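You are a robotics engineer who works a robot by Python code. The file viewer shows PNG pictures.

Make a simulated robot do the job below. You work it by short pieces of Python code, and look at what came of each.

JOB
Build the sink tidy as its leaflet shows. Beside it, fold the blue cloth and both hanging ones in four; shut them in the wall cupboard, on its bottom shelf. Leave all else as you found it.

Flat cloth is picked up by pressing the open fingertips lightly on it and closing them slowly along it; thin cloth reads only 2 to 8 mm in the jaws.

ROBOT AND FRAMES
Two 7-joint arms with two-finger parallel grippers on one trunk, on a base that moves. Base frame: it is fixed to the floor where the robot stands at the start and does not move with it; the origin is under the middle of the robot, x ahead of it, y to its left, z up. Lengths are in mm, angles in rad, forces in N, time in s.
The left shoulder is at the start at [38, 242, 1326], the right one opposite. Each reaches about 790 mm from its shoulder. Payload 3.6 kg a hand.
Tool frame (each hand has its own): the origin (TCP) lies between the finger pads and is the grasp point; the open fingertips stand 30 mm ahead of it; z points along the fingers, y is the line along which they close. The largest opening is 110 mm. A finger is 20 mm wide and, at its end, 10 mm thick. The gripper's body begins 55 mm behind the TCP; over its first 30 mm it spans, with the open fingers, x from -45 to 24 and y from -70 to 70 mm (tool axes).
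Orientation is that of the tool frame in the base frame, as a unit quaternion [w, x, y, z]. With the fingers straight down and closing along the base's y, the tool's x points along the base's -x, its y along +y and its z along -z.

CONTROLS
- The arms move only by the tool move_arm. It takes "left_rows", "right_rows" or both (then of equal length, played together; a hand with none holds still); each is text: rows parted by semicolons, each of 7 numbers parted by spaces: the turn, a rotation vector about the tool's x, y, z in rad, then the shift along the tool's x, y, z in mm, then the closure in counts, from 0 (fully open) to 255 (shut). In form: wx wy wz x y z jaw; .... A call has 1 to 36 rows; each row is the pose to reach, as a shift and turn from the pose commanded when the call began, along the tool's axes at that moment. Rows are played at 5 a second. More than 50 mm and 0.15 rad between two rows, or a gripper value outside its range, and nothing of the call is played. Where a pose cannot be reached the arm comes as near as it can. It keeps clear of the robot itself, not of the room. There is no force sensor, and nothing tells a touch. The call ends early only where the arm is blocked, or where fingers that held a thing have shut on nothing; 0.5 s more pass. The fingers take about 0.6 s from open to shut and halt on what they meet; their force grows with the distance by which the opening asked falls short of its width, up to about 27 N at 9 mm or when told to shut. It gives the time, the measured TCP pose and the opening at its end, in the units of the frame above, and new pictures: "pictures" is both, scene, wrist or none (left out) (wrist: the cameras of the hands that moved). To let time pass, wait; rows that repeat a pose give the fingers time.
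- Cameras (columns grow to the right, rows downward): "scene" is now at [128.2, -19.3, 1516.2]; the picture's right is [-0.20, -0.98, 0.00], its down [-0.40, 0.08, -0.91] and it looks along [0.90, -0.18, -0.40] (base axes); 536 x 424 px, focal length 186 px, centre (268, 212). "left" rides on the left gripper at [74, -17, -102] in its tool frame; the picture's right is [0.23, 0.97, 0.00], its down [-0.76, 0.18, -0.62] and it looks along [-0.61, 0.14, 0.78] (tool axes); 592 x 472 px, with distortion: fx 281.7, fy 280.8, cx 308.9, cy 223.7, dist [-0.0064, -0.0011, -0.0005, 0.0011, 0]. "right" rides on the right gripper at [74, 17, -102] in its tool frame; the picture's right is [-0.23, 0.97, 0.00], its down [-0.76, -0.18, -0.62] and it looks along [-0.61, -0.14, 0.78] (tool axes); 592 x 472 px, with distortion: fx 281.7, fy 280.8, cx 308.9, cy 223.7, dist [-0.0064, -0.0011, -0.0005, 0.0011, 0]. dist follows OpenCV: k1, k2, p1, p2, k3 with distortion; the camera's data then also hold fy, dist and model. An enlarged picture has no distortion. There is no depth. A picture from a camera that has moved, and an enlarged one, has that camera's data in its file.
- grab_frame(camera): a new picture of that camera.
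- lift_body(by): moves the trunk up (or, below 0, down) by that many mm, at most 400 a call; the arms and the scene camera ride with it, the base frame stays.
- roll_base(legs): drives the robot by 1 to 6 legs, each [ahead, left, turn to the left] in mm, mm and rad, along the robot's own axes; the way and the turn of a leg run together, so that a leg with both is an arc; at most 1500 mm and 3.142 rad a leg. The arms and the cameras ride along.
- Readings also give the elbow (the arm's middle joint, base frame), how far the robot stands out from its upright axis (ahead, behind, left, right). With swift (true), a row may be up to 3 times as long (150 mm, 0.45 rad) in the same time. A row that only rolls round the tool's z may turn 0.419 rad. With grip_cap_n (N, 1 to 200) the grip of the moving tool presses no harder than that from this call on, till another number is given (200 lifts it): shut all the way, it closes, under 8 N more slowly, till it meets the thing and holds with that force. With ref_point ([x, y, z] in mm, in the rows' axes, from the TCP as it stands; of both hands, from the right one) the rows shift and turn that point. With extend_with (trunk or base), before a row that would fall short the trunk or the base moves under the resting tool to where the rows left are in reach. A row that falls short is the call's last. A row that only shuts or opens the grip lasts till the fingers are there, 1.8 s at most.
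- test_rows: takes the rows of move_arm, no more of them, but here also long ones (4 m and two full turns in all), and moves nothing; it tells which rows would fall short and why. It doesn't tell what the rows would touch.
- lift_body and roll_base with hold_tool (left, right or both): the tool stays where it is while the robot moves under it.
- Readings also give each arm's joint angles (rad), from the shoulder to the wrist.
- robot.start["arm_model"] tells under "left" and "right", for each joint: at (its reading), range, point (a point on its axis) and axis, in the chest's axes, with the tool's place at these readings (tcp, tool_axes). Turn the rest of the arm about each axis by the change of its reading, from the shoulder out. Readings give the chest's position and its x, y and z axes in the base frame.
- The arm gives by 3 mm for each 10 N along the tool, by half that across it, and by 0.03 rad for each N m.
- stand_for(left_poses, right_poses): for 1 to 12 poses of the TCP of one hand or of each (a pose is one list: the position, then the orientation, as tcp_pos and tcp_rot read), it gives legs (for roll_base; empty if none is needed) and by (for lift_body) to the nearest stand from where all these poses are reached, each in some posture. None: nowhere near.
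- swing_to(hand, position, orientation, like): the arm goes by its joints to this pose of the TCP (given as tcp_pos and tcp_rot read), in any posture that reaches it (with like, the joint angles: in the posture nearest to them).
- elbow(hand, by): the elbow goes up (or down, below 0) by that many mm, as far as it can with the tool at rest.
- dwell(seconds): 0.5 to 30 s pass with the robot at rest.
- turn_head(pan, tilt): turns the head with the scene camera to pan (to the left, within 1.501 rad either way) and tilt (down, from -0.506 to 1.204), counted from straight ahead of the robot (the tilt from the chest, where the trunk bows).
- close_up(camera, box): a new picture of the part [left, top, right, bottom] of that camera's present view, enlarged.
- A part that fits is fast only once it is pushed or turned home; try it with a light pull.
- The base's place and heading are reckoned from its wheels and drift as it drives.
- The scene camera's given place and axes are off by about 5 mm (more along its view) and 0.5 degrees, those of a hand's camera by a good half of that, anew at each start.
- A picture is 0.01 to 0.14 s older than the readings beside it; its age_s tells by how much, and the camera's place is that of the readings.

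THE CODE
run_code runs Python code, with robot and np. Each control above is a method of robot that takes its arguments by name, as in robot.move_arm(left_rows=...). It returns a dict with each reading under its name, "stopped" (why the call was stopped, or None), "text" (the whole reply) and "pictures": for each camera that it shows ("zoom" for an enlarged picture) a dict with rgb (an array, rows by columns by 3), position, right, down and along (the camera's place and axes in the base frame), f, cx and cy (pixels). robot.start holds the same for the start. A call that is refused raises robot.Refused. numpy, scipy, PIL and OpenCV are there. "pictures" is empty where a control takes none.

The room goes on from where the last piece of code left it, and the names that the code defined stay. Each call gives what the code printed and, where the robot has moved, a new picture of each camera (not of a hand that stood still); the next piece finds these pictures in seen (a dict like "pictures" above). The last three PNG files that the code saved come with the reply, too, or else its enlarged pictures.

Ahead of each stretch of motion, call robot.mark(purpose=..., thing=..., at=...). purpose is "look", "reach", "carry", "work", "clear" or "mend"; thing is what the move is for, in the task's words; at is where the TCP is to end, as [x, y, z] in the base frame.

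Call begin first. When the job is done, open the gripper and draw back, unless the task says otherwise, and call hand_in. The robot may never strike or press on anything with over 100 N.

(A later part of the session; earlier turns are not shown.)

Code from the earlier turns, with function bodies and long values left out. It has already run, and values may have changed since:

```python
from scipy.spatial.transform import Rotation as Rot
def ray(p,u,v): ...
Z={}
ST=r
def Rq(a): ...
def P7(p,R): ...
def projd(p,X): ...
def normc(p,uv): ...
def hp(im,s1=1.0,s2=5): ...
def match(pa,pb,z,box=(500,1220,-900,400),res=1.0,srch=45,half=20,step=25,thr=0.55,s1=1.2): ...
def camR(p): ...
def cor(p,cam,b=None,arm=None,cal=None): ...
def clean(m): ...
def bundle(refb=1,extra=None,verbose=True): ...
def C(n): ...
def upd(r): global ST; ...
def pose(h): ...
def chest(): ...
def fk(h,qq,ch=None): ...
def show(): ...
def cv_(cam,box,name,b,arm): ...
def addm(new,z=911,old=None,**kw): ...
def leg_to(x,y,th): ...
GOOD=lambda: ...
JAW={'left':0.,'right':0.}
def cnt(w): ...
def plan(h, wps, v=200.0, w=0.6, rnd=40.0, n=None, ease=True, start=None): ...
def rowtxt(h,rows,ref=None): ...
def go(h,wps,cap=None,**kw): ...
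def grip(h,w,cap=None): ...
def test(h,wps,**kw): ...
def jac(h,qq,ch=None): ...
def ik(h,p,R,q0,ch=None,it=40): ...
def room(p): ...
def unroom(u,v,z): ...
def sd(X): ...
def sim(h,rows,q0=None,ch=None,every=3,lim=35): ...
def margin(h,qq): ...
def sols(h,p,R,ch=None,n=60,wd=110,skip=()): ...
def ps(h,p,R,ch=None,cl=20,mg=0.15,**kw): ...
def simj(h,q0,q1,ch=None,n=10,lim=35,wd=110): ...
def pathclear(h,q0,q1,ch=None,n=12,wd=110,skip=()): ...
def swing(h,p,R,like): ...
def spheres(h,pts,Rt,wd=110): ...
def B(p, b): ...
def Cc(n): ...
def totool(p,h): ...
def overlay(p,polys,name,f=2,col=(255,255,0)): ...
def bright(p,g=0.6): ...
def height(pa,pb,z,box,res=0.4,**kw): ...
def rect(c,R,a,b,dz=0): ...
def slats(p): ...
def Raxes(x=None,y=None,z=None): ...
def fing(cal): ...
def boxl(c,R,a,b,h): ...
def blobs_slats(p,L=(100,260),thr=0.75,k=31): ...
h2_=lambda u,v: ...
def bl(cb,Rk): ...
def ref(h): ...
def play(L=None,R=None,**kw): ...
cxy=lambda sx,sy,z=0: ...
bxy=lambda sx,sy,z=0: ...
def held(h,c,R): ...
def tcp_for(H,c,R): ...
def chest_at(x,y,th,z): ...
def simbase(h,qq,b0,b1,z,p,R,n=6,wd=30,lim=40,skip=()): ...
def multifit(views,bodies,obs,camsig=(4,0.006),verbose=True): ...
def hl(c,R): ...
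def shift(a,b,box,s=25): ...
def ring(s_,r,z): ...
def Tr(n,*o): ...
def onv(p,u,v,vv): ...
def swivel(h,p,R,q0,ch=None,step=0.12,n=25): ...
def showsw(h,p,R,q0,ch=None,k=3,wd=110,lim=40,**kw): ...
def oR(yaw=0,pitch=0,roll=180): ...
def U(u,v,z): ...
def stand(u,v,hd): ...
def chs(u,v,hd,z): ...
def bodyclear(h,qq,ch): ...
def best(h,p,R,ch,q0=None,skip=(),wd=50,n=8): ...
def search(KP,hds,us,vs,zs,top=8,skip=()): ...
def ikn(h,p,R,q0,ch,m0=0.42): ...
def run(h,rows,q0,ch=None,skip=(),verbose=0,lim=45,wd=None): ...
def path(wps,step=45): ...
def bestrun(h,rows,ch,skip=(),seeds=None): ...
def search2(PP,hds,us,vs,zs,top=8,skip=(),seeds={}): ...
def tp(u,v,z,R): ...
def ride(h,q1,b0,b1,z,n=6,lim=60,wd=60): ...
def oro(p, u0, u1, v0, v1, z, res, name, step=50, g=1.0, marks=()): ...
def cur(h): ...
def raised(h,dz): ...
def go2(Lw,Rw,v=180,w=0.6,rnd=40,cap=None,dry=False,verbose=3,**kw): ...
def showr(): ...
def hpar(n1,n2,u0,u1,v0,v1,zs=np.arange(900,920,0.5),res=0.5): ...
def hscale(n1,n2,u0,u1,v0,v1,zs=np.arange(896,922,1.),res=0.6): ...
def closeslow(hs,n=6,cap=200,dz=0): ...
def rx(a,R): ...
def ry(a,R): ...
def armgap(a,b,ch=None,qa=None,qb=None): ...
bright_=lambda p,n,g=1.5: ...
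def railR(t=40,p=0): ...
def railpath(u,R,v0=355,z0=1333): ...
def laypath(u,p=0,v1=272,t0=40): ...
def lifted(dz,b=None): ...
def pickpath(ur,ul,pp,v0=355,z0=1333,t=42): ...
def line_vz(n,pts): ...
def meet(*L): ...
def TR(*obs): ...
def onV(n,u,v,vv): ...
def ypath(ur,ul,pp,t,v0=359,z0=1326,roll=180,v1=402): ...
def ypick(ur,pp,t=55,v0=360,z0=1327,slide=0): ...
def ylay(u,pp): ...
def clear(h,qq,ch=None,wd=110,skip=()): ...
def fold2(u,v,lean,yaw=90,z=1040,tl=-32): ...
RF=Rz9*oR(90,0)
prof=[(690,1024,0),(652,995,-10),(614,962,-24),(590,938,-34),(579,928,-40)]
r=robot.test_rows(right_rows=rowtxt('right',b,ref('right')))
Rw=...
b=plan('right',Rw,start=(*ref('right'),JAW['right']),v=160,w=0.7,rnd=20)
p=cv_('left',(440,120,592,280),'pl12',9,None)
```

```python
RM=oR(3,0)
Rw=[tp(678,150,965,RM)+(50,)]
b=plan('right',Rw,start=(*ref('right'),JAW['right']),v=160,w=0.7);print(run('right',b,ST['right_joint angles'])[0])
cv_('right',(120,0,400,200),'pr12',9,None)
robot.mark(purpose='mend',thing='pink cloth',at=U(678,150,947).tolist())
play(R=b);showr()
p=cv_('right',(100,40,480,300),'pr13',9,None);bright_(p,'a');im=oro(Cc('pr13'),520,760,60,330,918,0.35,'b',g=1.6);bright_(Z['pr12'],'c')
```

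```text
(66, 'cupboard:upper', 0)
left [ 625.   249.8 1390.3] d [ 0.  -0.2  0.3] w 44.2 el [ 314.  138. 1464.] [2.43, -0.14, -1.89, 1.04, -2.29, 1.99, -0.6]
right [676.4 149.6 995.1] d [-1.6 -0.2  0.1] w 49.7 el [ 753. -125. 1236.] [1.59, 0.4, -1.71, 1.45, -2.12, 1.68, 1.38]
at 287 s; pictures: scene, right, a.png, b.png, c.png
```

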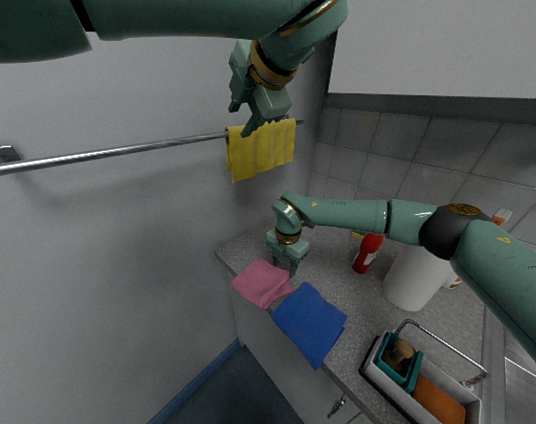

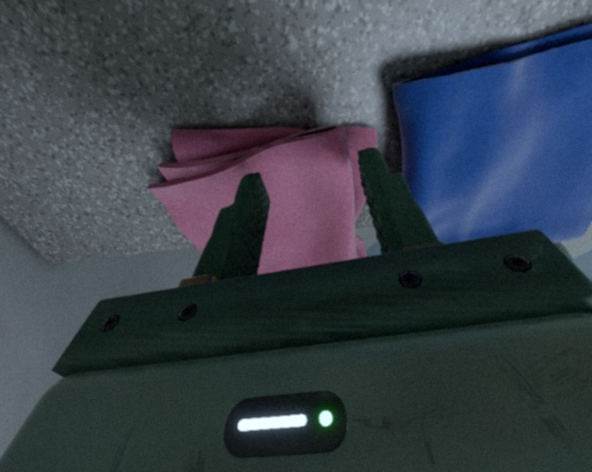

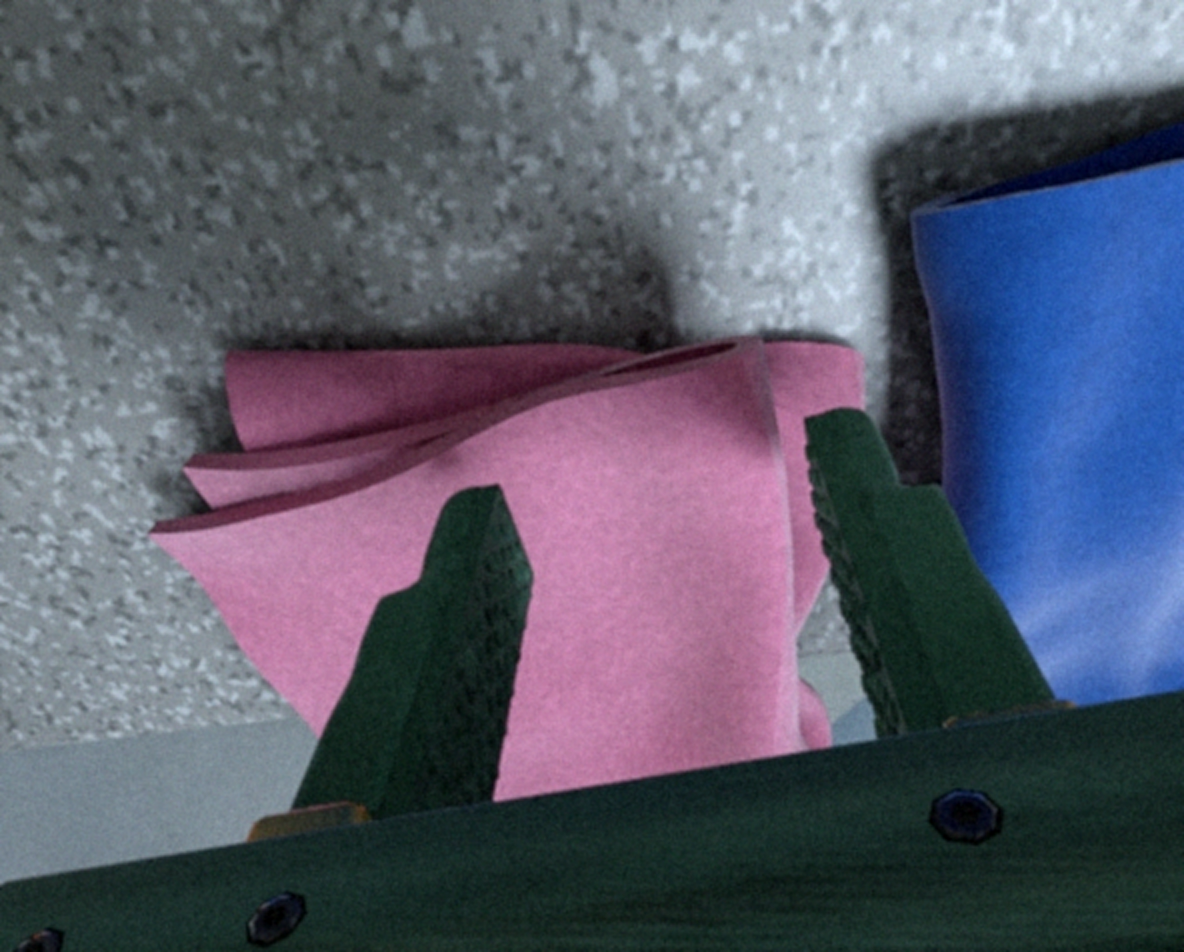

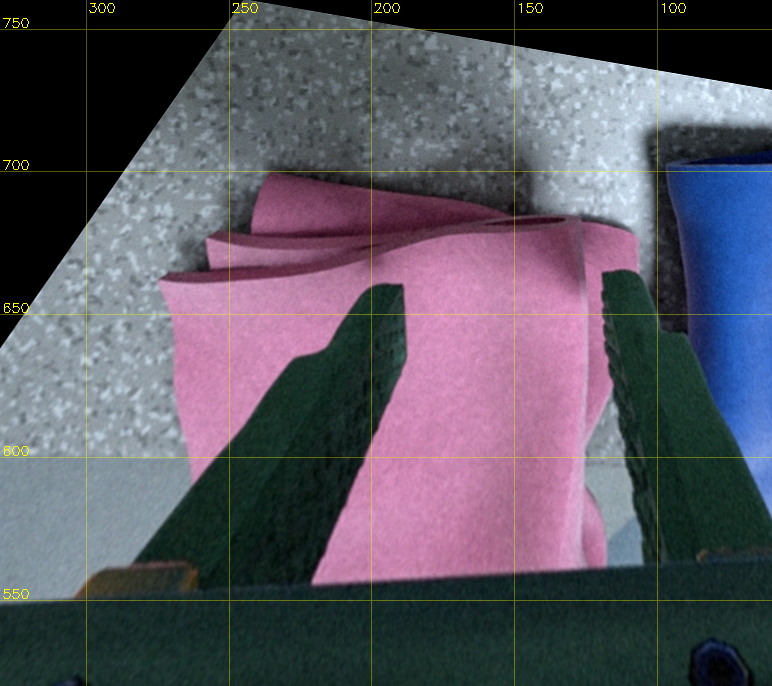

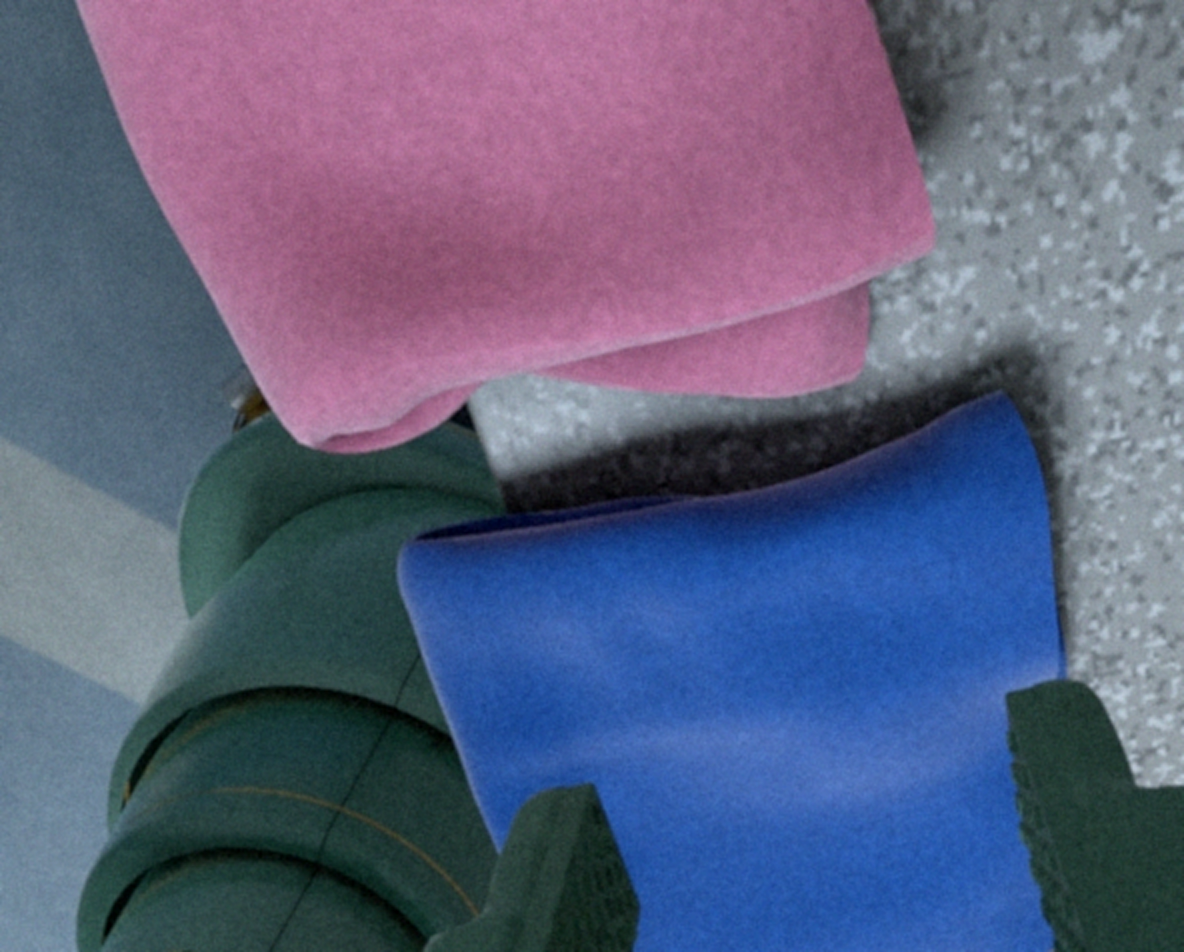

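```python
print('top fold end',TR(('pr13',760,340),('pr12',933,248)),TR(('pr13',760,340),('p12',721,378)))
print('bottom fold end',TR(('pr13',862,352),('pr12',864,372)),TR(('pr13',862,352),('p12',733,513)))
print('top outer',TR(('pr13',155,533),('p12',413,246),('pl12',686,108)))
print('top inner',TR(('pr13',186,467),('p12',470,245),('pl12',808,68)))
print('bottom inner',TR(('pr13',229,351),('p12',520,255),('pl12',935,13)))
print('blue fold end',TR(('pr13',915,213),('pr12',1003,392)))
for uv in[(778,450),(790,600),(795,700)]:
    o,d=ray(Cc('pr13'),*h2_(*uv));print([room(o+d*(z-o[2])/d[2]).round().tolist() for z in(925,935)])
```

```text
top fold end (array([692.5, 129. , 942.3]), array([0.2, 0.2])) (array([692.2, 131.2, 944.8]), array([2.5, 2.5]))
bottom fold end (array([675.7, 106.2, 914.2]), array([0.2, 0.2])) (array([672.8, 106.8, 909.4]), array([1.9, 1.9]))
top outer (array([662.8, 276.6, 920.2]), array([4.4, 3.8, 5.4]))
top inner (array([678.8, 258.2, 923.3]), array([3.9, 3.4, 4.9]))
bottom inner (array([697.1, 244.4, 912.1]), array([5.2, 3.3, 4.4]))
blue fold end (array([703.8,  97.7, 923.7]), array([0., 0.]))
[[662.0, 126.0, 925.0], [667.0, 127.0, 935.0]]
[[622.0, 126.0, 925.0], [629.0, 127.0, 935.0]]
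[[588.0, 127.0, 925.0], [598.0, 128.0, 935.0]]
at 287 s; pictures: none, as the robot has not moved
```

```python
def rz(a,R): return Rot.from_euler('z',a,degrees=True)*R
RM=rz(8,railR(45,0))
Rw=[tp(680,126,955,RM)+(34,),tp(678,132,938,RM)+(34,60),tp(674,157,936,RM)+(34,50)]
b=plan('right',Rw,start=(*ref('right'),JAW['right']),v=120,w=0.7,rnd=8);bb,Q=run('right',b,ST['right_joint angles'],verbose=3);print(bb)
print(run('right',path([tp(674,157,936,RM),tp(678,125,960,rz(-16,RM)),tp(678,129,925,rz(-16,RM))]),Q[-1],verbose=2)[0])
```

```text
r 0 [678. 148. 994.] el [ 758. -132. 1233.] [1.58, 0.43, -1.7, 1.48, -2.13, 1.64, 1.41] {}
r 3 [681. 127. 985.] el [ 789. -217. 1198.] [1.42, 0.71, -1.57, 1.83, -2.29, 1.28, 1.62] {'roll': (39, 'fore')}
r 6 [683. 107. 973.] el [ 790. -296. 1163.] [1.17, 0.93, -1.48, 2.0, -2.48, 0.78, 1.81] {'tidy': (35, 'fore')}
r 9 [678. 127. 958.] el [ 787. -275. 1155.] [1.18, 0.85, -1.51, 1.92, -2.5, 0.76, 1.83] {'counter': (38, 'body'), 'tidy': (24, 'fore'), 'roll': (43, 'fore')}
r 11 [677. 136. 957.] el [ 787. -263. 1160.] [1.22, 0.82, -1.57, 1.89, -2.5, 0.74, 1.87] {'counter': (38, 'body'), 'tidy': (28, 'fore'), 'roll': (39, 'fore')}
(23, 'tidy:fore', 8)
r 0 [677. 136. 957.] el [ 786. -264. 1157.] [1.2, 0.82, -1.54, 1.89, -2.5, 0.75, 1.85] {'counter': (38, 'body'), 'tidy': (27, 'fore'), 'roll': (40, 'fore')}
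r 2 [675. 104. 981.] el [ 804. -322. 1251.] [1.7, 1.06, -2.1, 2.13, -2.71, 0.82, 2.47] {'tidy': (37, 'wrist'), 'roll': (33, 'cam'), 'lim': (20, ''), 'reach': (-99, '')}
r 3 [675. 108. 946.] el [ 757. -358. 1104.] [0.66, 0.98, -0.98, 2.09, -2.7, 1.04, 1.9] {'counter': (29, 'body'), 'tidy': (-1, 'fore'), 'lim': (22, ''), 'reach': (-99, '')}
(-99, 'reach:', 2)
at 287 s; pictures: none, as the robot has not moved
```

```python
for y0,tl,pp in((6,45,0),(4,40,0),(6,40,-8),(8,42,-12)):
  for dz in(0,50):
    RM=rz(y0,railR(tl,pp))
    P=path([ref('right'),tp(680,126,955,RM),tp(674,157,936,RM),tp(676,142,955,rz(-7,RM)),tp(678,127,945,rz(-14,RM)),tp(678,129,925,rz(-14,RM)),tp(682,100,955,rz(-14,RM))],step=20)
    bb,Q=run('right',P,raised('right',dz));print(y0,tl,pp,dz,bb,Q[-2].round(2),room(jac('right',Q[-2])[0][3]).round())
```

```text
6 45 0 0 (-99, 'reach:', 9) [ 0.8  0.9 -1.1  2.1 -2.8  1.1  2. ] [ 767. -337. 1115.]
6 45 0 50 (-99, 'reach:', 9) [ 1.3  0.9 -1.6  2.1 -2.7  0.9  2.2] [ 795. -298. 1178.]
4 40 0 0 (-99, 'reach:', 11) [ 1.4  0.9 -1.8  2.1 -2.8  1.   2.4] [ 799. -266. 1203.]
4 40 0 50 (-99, 'reach:', 11) [ 1.4  0.9 -1.8  2.1 -2.8  1.   2.4] [ 799. -266. 1203.]
6 40 -8 0 (28, 'tidy:fore', 11) [ 1.3  0.9 -1.6  2.  -2.5  0.8  2.1] [ 796. -293. 1184.]
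6 40 -8 50 (28, 'roll:fore', 6) [ 1.3  0.9 -1.7  2.  -2.5  0.8  2.1] [ 797. -293. 1186.]
8 42 -12 0 (11, 'tidy:fore', 11) [ 1.1  1.  -1.4  2.  -2.4  0.8  1.8] [ 785. -314. 1151.]
8 42 -12 50 (20, 'roll:fore', 5) [ 1.4  1.  -1.8  2.  -2.4  0.6  2.1] [ 800. -296. 1203.]
at 287 s; pictures: none, as the robot has not moved
```

```python
RM=rz(5,railR(40,-7))
Rw=[tp(681,126,955,RM)+(36,),tp(679,130,937,RM)+(36,60),tp(675,156,935,RM)+(36,50)]
b=plan('right',Rw,start=(*ref('right'),JAW['right']),v=120,w=0.7,rnd=8);bb,Q=run('right',b,ST['right_joint angles']);print(bb)
robot.mark(purpose='mend',thing='pink cloth',at=Rw[-1][0].tolist())
play(R=b);showr()
p=cv_('right',(100,40,480,300),'pr14',9,None);bright_(p,'a')
p=cv_('scene',(215,230,325,330),'p14',9,None);bright_(p,'b')
```

```text
(33, 'roll:fore', 4)
left [ 625.1  249.7 1390.3] d [ 0.1 -0.3  0.3] w 44.2 el [ 314.  138. 1464.] [2.43, -0.14, -1.89, 1.04, -2.29, 1.99, -0.6]
right [679.1 136.6 957.7] d [-1.2 -0.5 -0.1] w 36.7 el [ 783. -259. 1149.] [1.16, 0.8, -1.42, 1.82, -2.24, 0.87, 1.58]
at 291 s; pictures: scene, right, a.png, b.png
```

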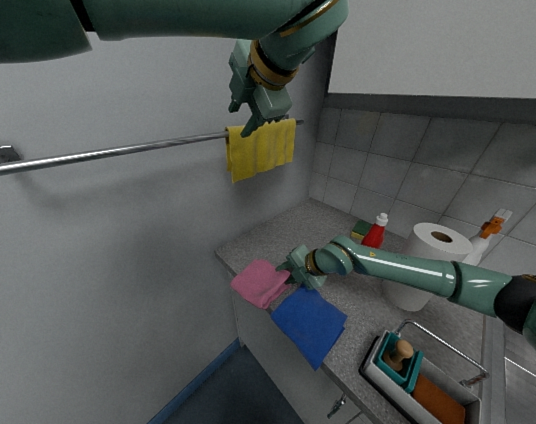

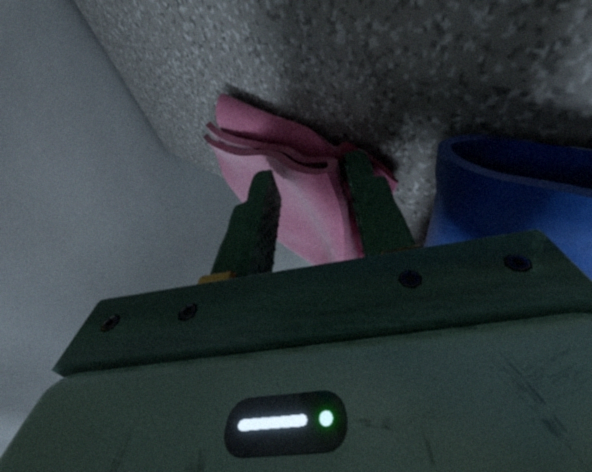

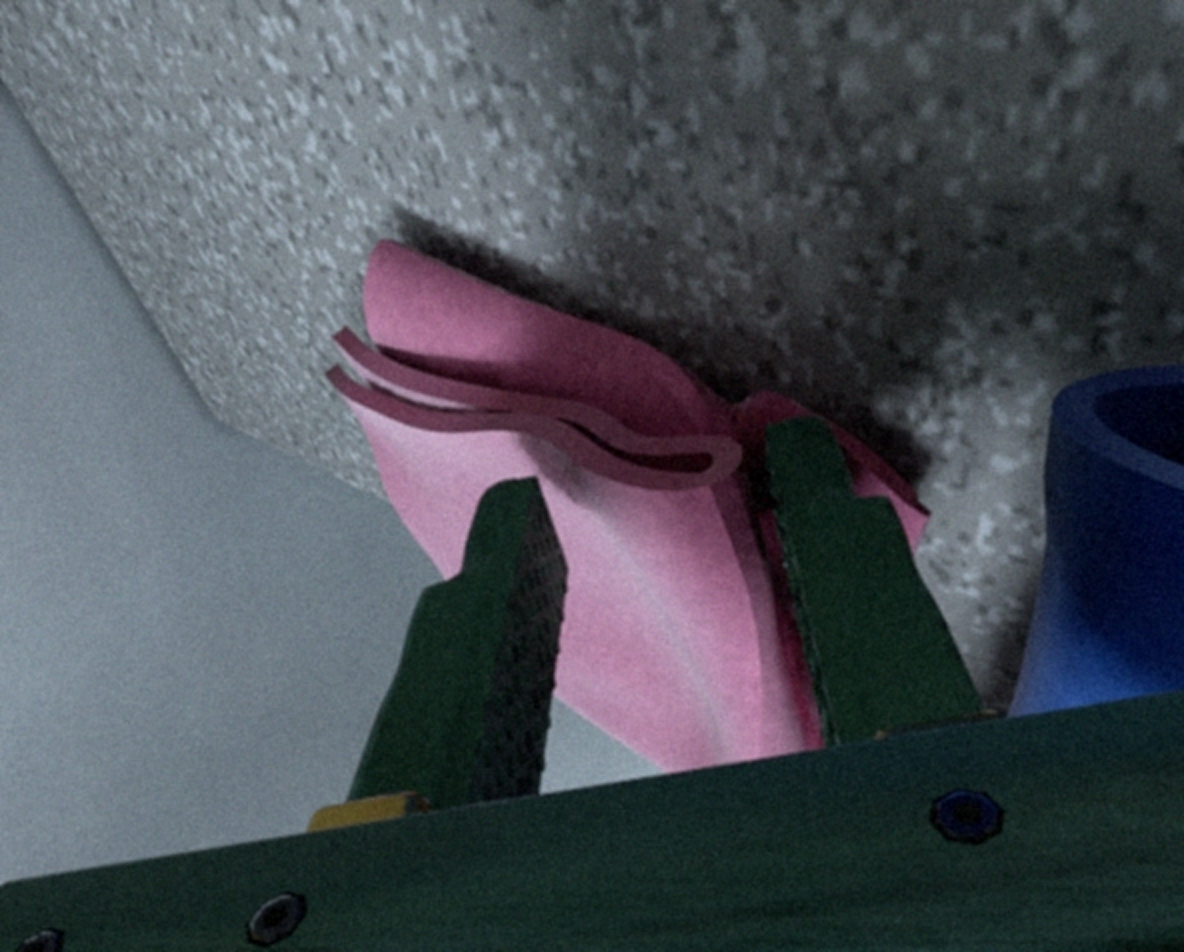

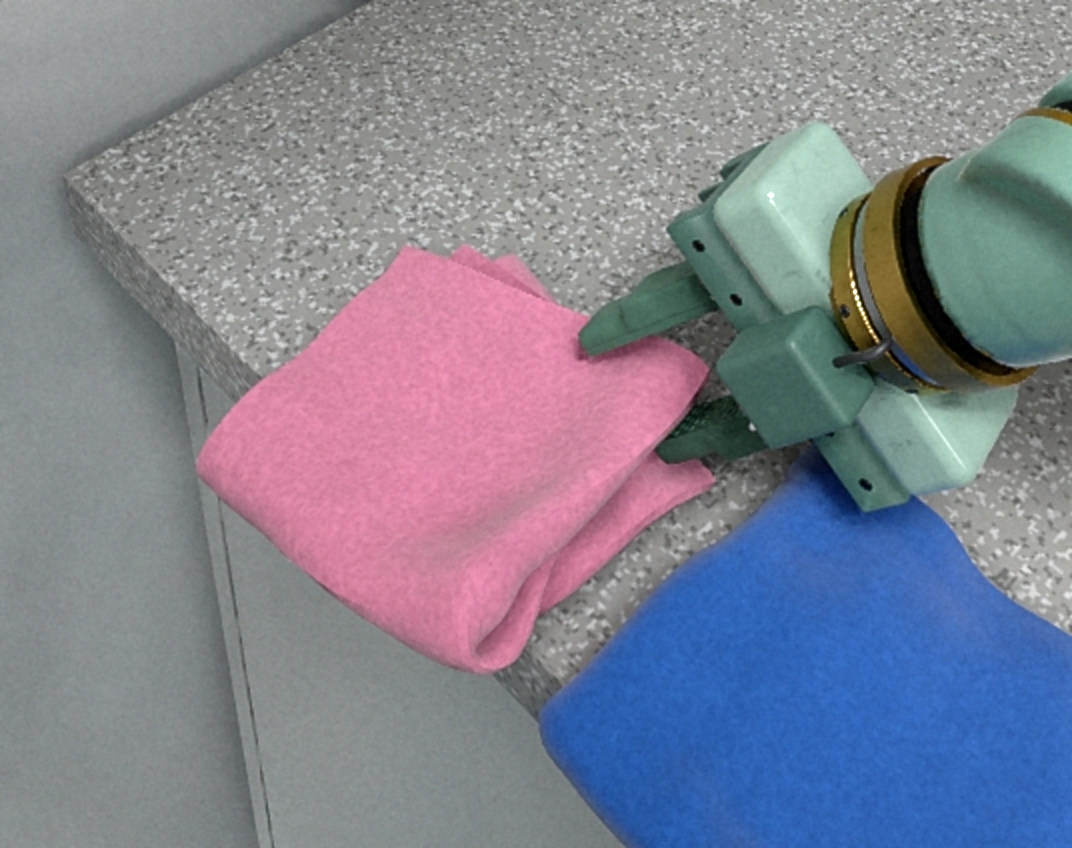

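```python
closeslow(['right'],n=4);showr()
p=cv_('right',(100,40,480,300),'pr15',9,None);bright_(p,'a')
if ST['right_gripper_width']>3:
    go('right',[tp(677,146,952,rz(-4,RM)),tp(680,126,944,rz(-10,RM))],v=50,rnd=10);showr()
    p=cv_('scene',(215,230,325,330),'p15',9,None);bright_(p,'b');im=oro(Cc('p15'),500,760,60,330,920,0.35,'c',g=1.6)
```

```text
left [ 625.   249.8 1390.3] d [ 0.  -0.2  0.3] w 44.2 el [ 314.  138. 1464.] [2.43, -0.14, -1.89, 1.04, -2.29, 1.99, -0.6]
right [678.6 137.  957.7] d [-1.7 -0.1 -0.1] w 14.5 el [ 782. -259. 1148.] [1.16, 0.8, -1.42, 1.82, -2.25, 0.87, 1.59]
left [ 625.   249.8 1390.3] d [ 0.  -0.2  0.3] w 44.2 el [ 314.  138. 1464.] [2.43, -0.14, -1.89, 1.04, -2.29, 1.99, -0.6]
right [680.7 106.  967.3] d [-1.3 -0.5  0.5] w 14.3 el [ 785. -290. 1148.] [1.1, 0.89, -1.38, 2.0, -2.51, 0.96, 1.89]
at 294 s; pictures: scene, right, a.png, b.png, c.png
```

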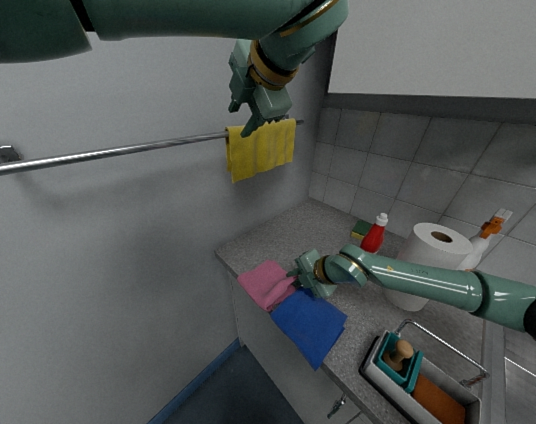

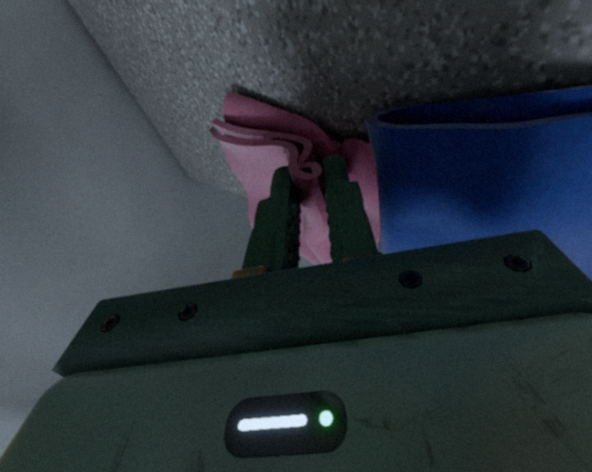

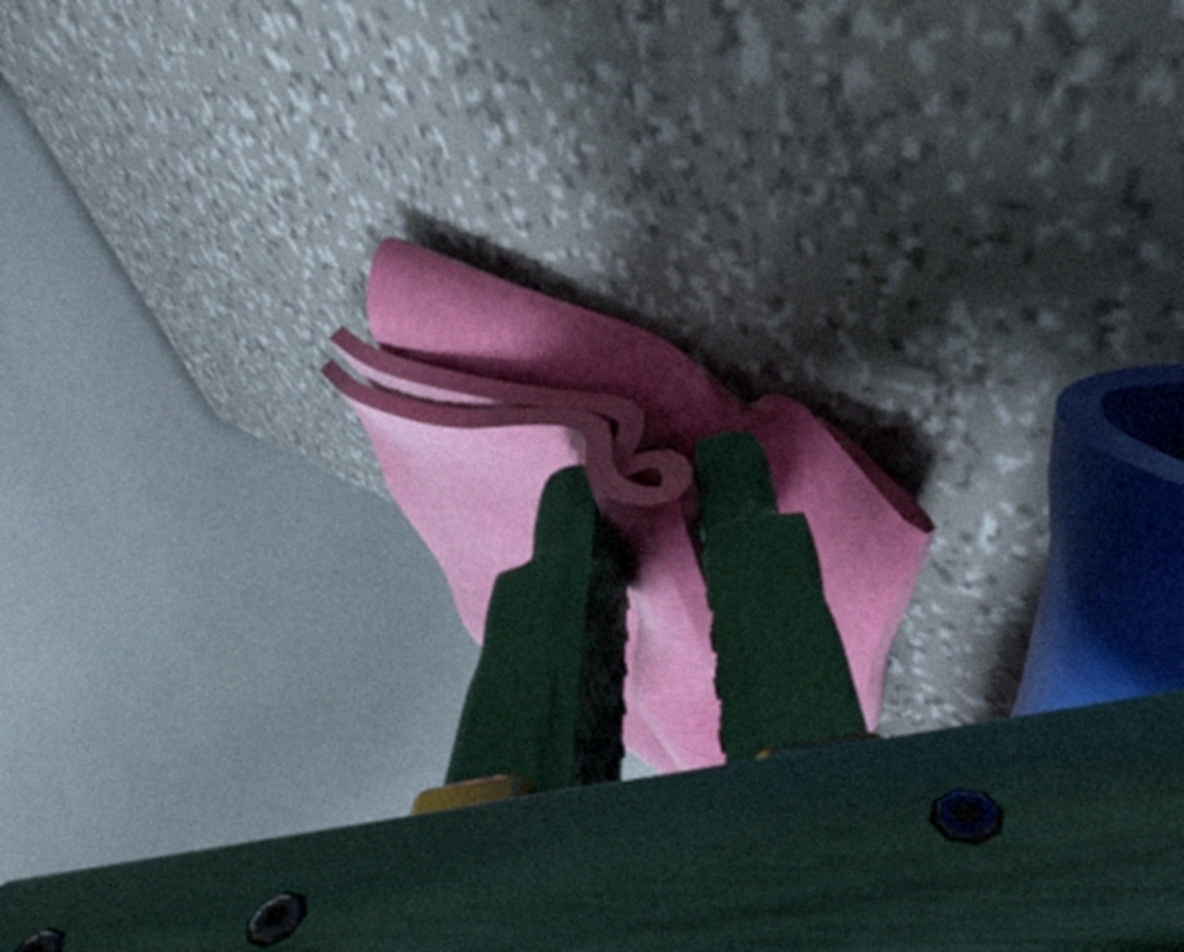

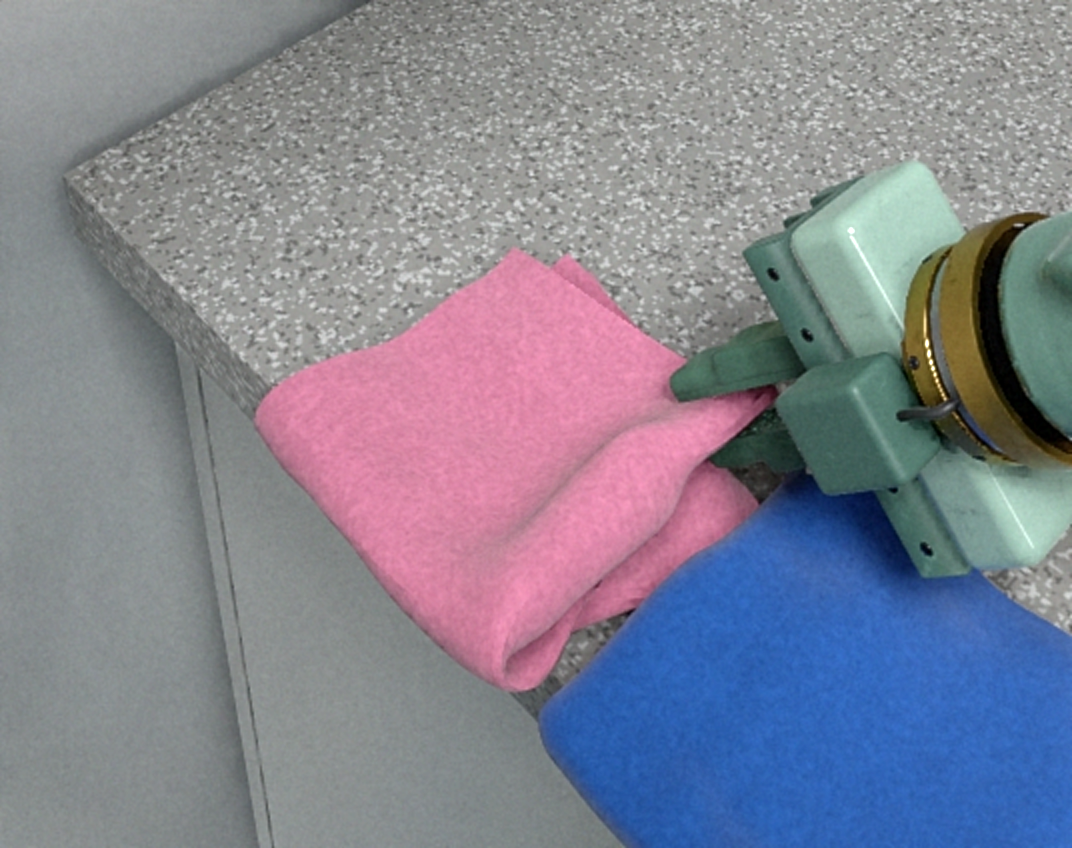

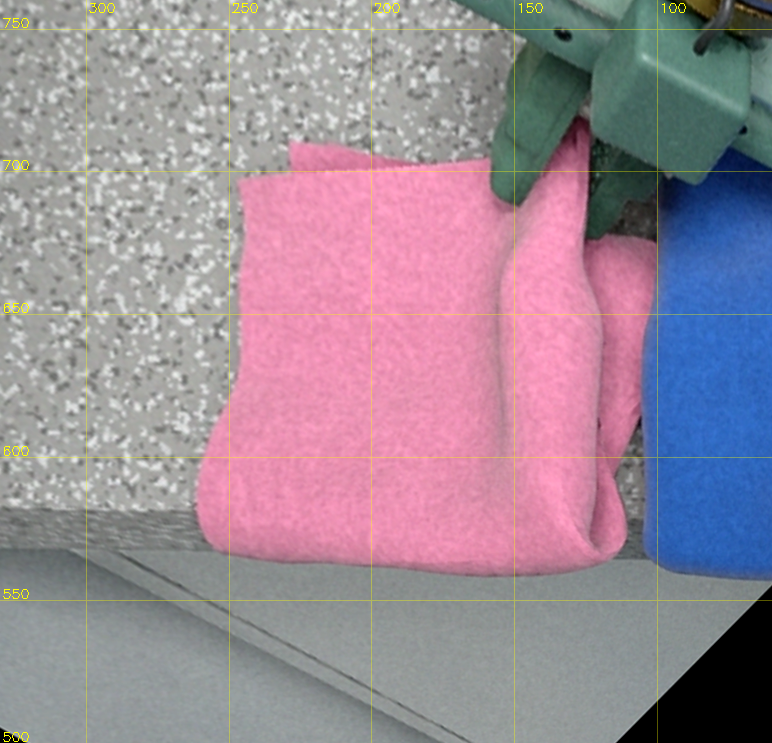

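```python
p=cv_('right',(150,40,420,240),'pr16',9,None);bright_(p,'a')
p=cv_('left',(440,120,592,280),'pl16',9,None);bright_(p,'b',1.2)
for uv,z in(((228,92),912),((212,122),921),((210,136),922)):
    o,d=ray(cor(seen['right'],'right'),*uv);print(room(o+d*(z-o[2])/d[2]).round())
```

```text
[711. 217. 912.]
[692. 243. 921.]
[680. 257. 922.]
at 294 s; pictures: a.png, b.png
```

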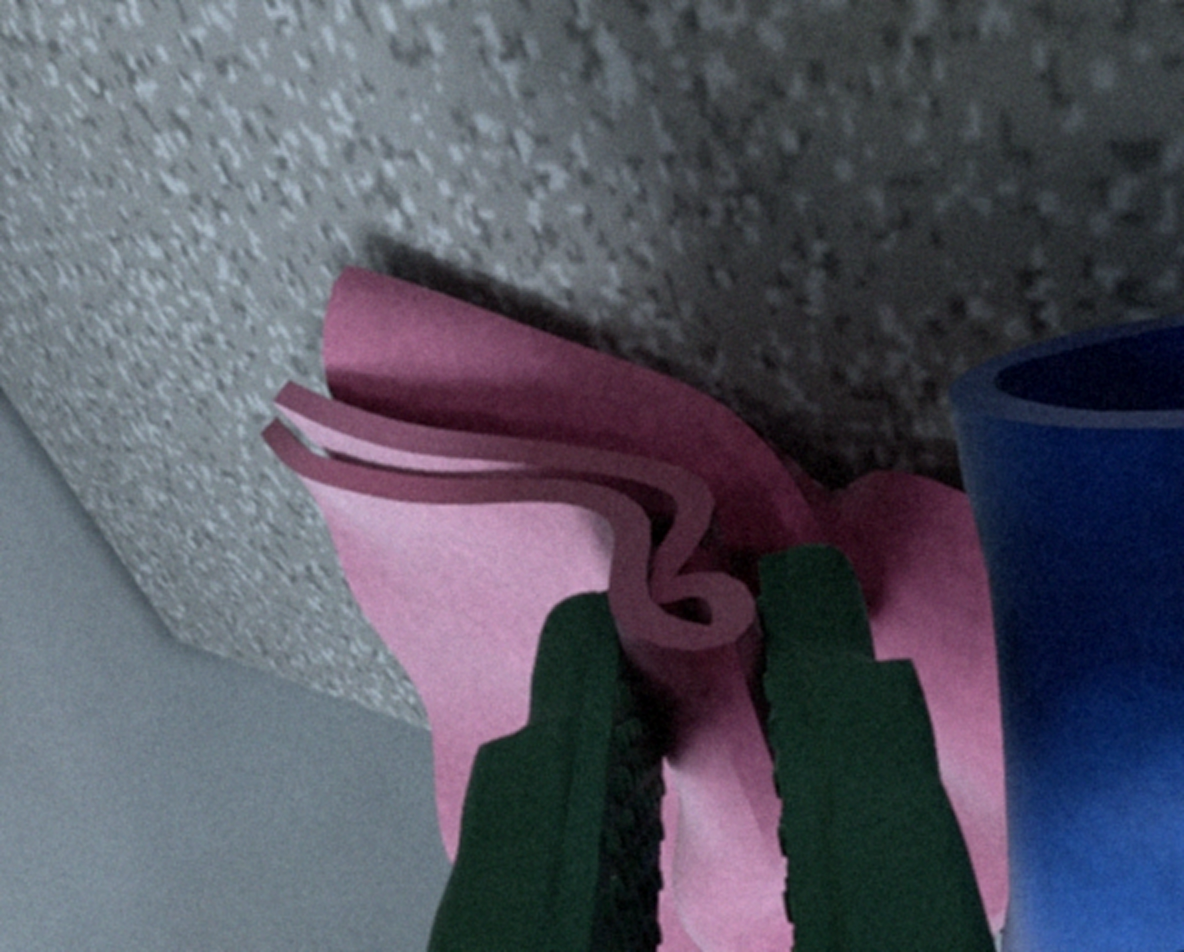

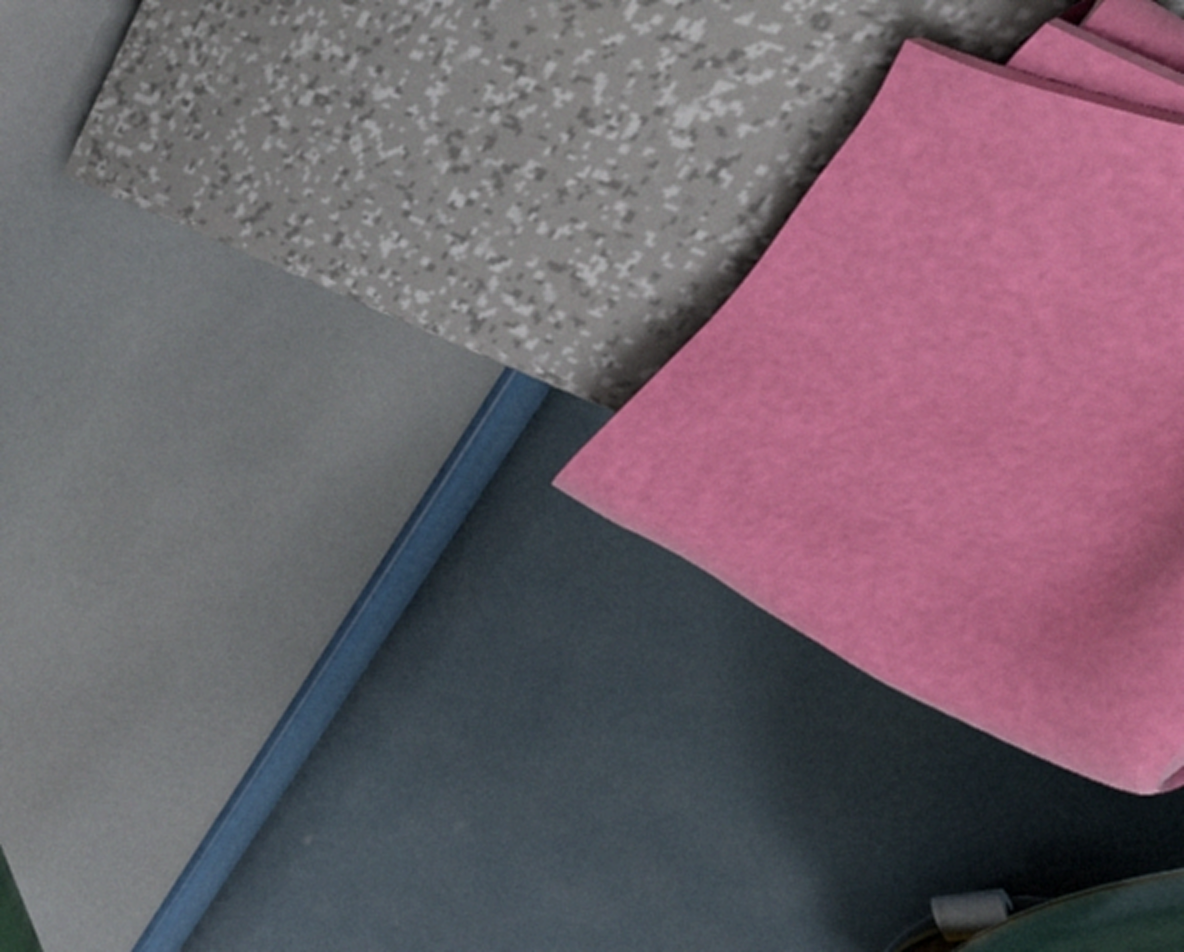

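```python
print(TR(('pr16',263,433),('p15',515,248),('pl16',906,39)));print(TR(('pr16',275,400),('p15',567,255),('pl16',1056,19)));print(TR(('pr16',345,267),('pl16',1108,-6)))
p=cv_('left',(520,90,592,170),'pl17',9,None);bright_(p,'a',1.3)
```

```text
(array([689.6, 244.5, 926.7]), array([1.4, 4.2, 4.1]))
(array([699.7, 222.8, 931.9]), array([1.2, 2.9, 2.7]))
(array([708.1, 222.6, 907.9]), array([1.7, 1.7]))
at 294 s; pictures: a.png
```

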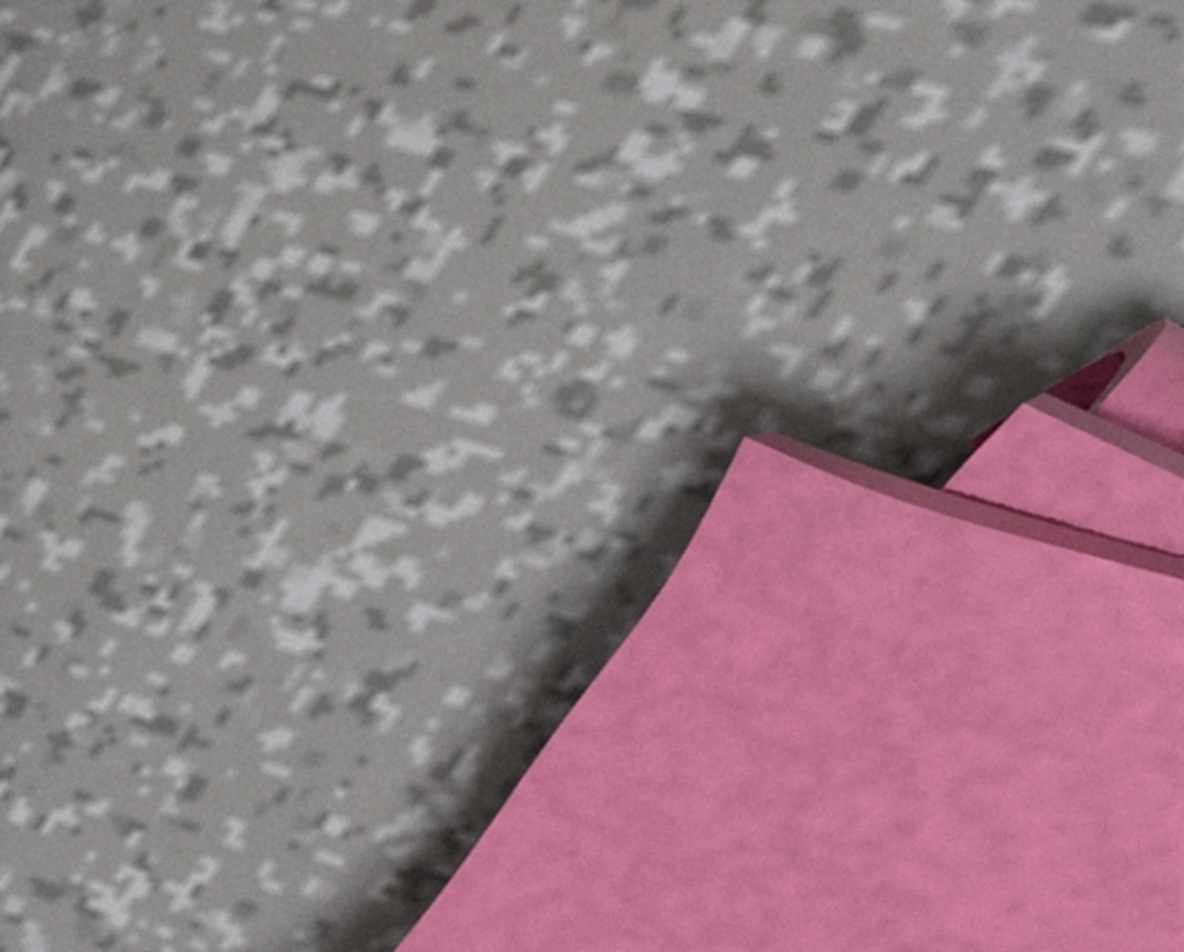

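```python
Rn=ref('right')[1];zt=Rn.apply([0,0,1]);p0=ref('right')[0]
Rw=[(p0+[0,0,2],Rn,30,30),(p0-32*zt+[0,0,4],Rn,36),(U(690,110,1080),railR(35,0),46),(U(720,150,1200),railR(45,8),46)]
b=plan('right',Rw,start=(*ref('right'),JAW['right']),v=160,w=0.7,rnd=15);print(run('right',b,ST['right_joint angles'],verbose=4)[0]);_=armgap([(*ref('left'),150)]*len(b),b)
```

```text
r 0 [682. 107. 967.] el [ 788. -286. 1158.] [1.16, 0.89, -1.46, 1.99, -2.51, 0.92, 1.94] {'tidy': (37, 'fore')}
r 4 [ 688.  103. 1056.] el [ 803. -277. 1228.] [1.51, 0.92, -1.57, 2.09, -2.34, 1.12, 1.89] {}
r 8 [ 713.  141. 1172.] el [ 802. -254. 1279.] [1.74, 0.85, -1.49, 2.01, -2.31, 1.28, 1.85] {}
r 10 [ 720.  150. 1200.] el [ 800. -249. 1290.] [1.78, 0.83, -1.48, 1.97, -2.31, 1.29, 1.85] {}
(37, 'tidy:fore', 0)
[267, 264, 254, 222, 188, 158, 141, 125, 108, 91, 85] (85, 'body', 'body')
at 294 s; pictures: none, as the robot has not moved
```

```python
robot.mark(purpose='clear',thing='pink cloth',at=U(720,150,1200).tolist())
play(R=b);showr()
p=cv_('scene',(215,230,355,380),'p18',9,None);bright_(p,'a');im=oro(Cc('p18'),500,760,-70,330,920,0.4,'b',g=1.6)
p=cv_('right',(280,0,592,250),'pr18',9,None);bright_(p,'c')
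```

```text
left [ 625.1  249.9 1390.2] d [ 0.1 -0.1  0.2] w 44.2 el [ 314.  137. 1463.] [2.43, -0.15, -1.89, 1.03, -2.29, 1.99, -0.6]
right [ 719.6  150.3 1200.5] d [-0.3  0.4  0.5] w 46.4 el [ 800. -240. 1260.] [1.63, 0.8, -1.28, 1.97, -2.4, 1.43, 1.74]
at 297 s; pictures: scene, right, a.png, b.png, c.png
```

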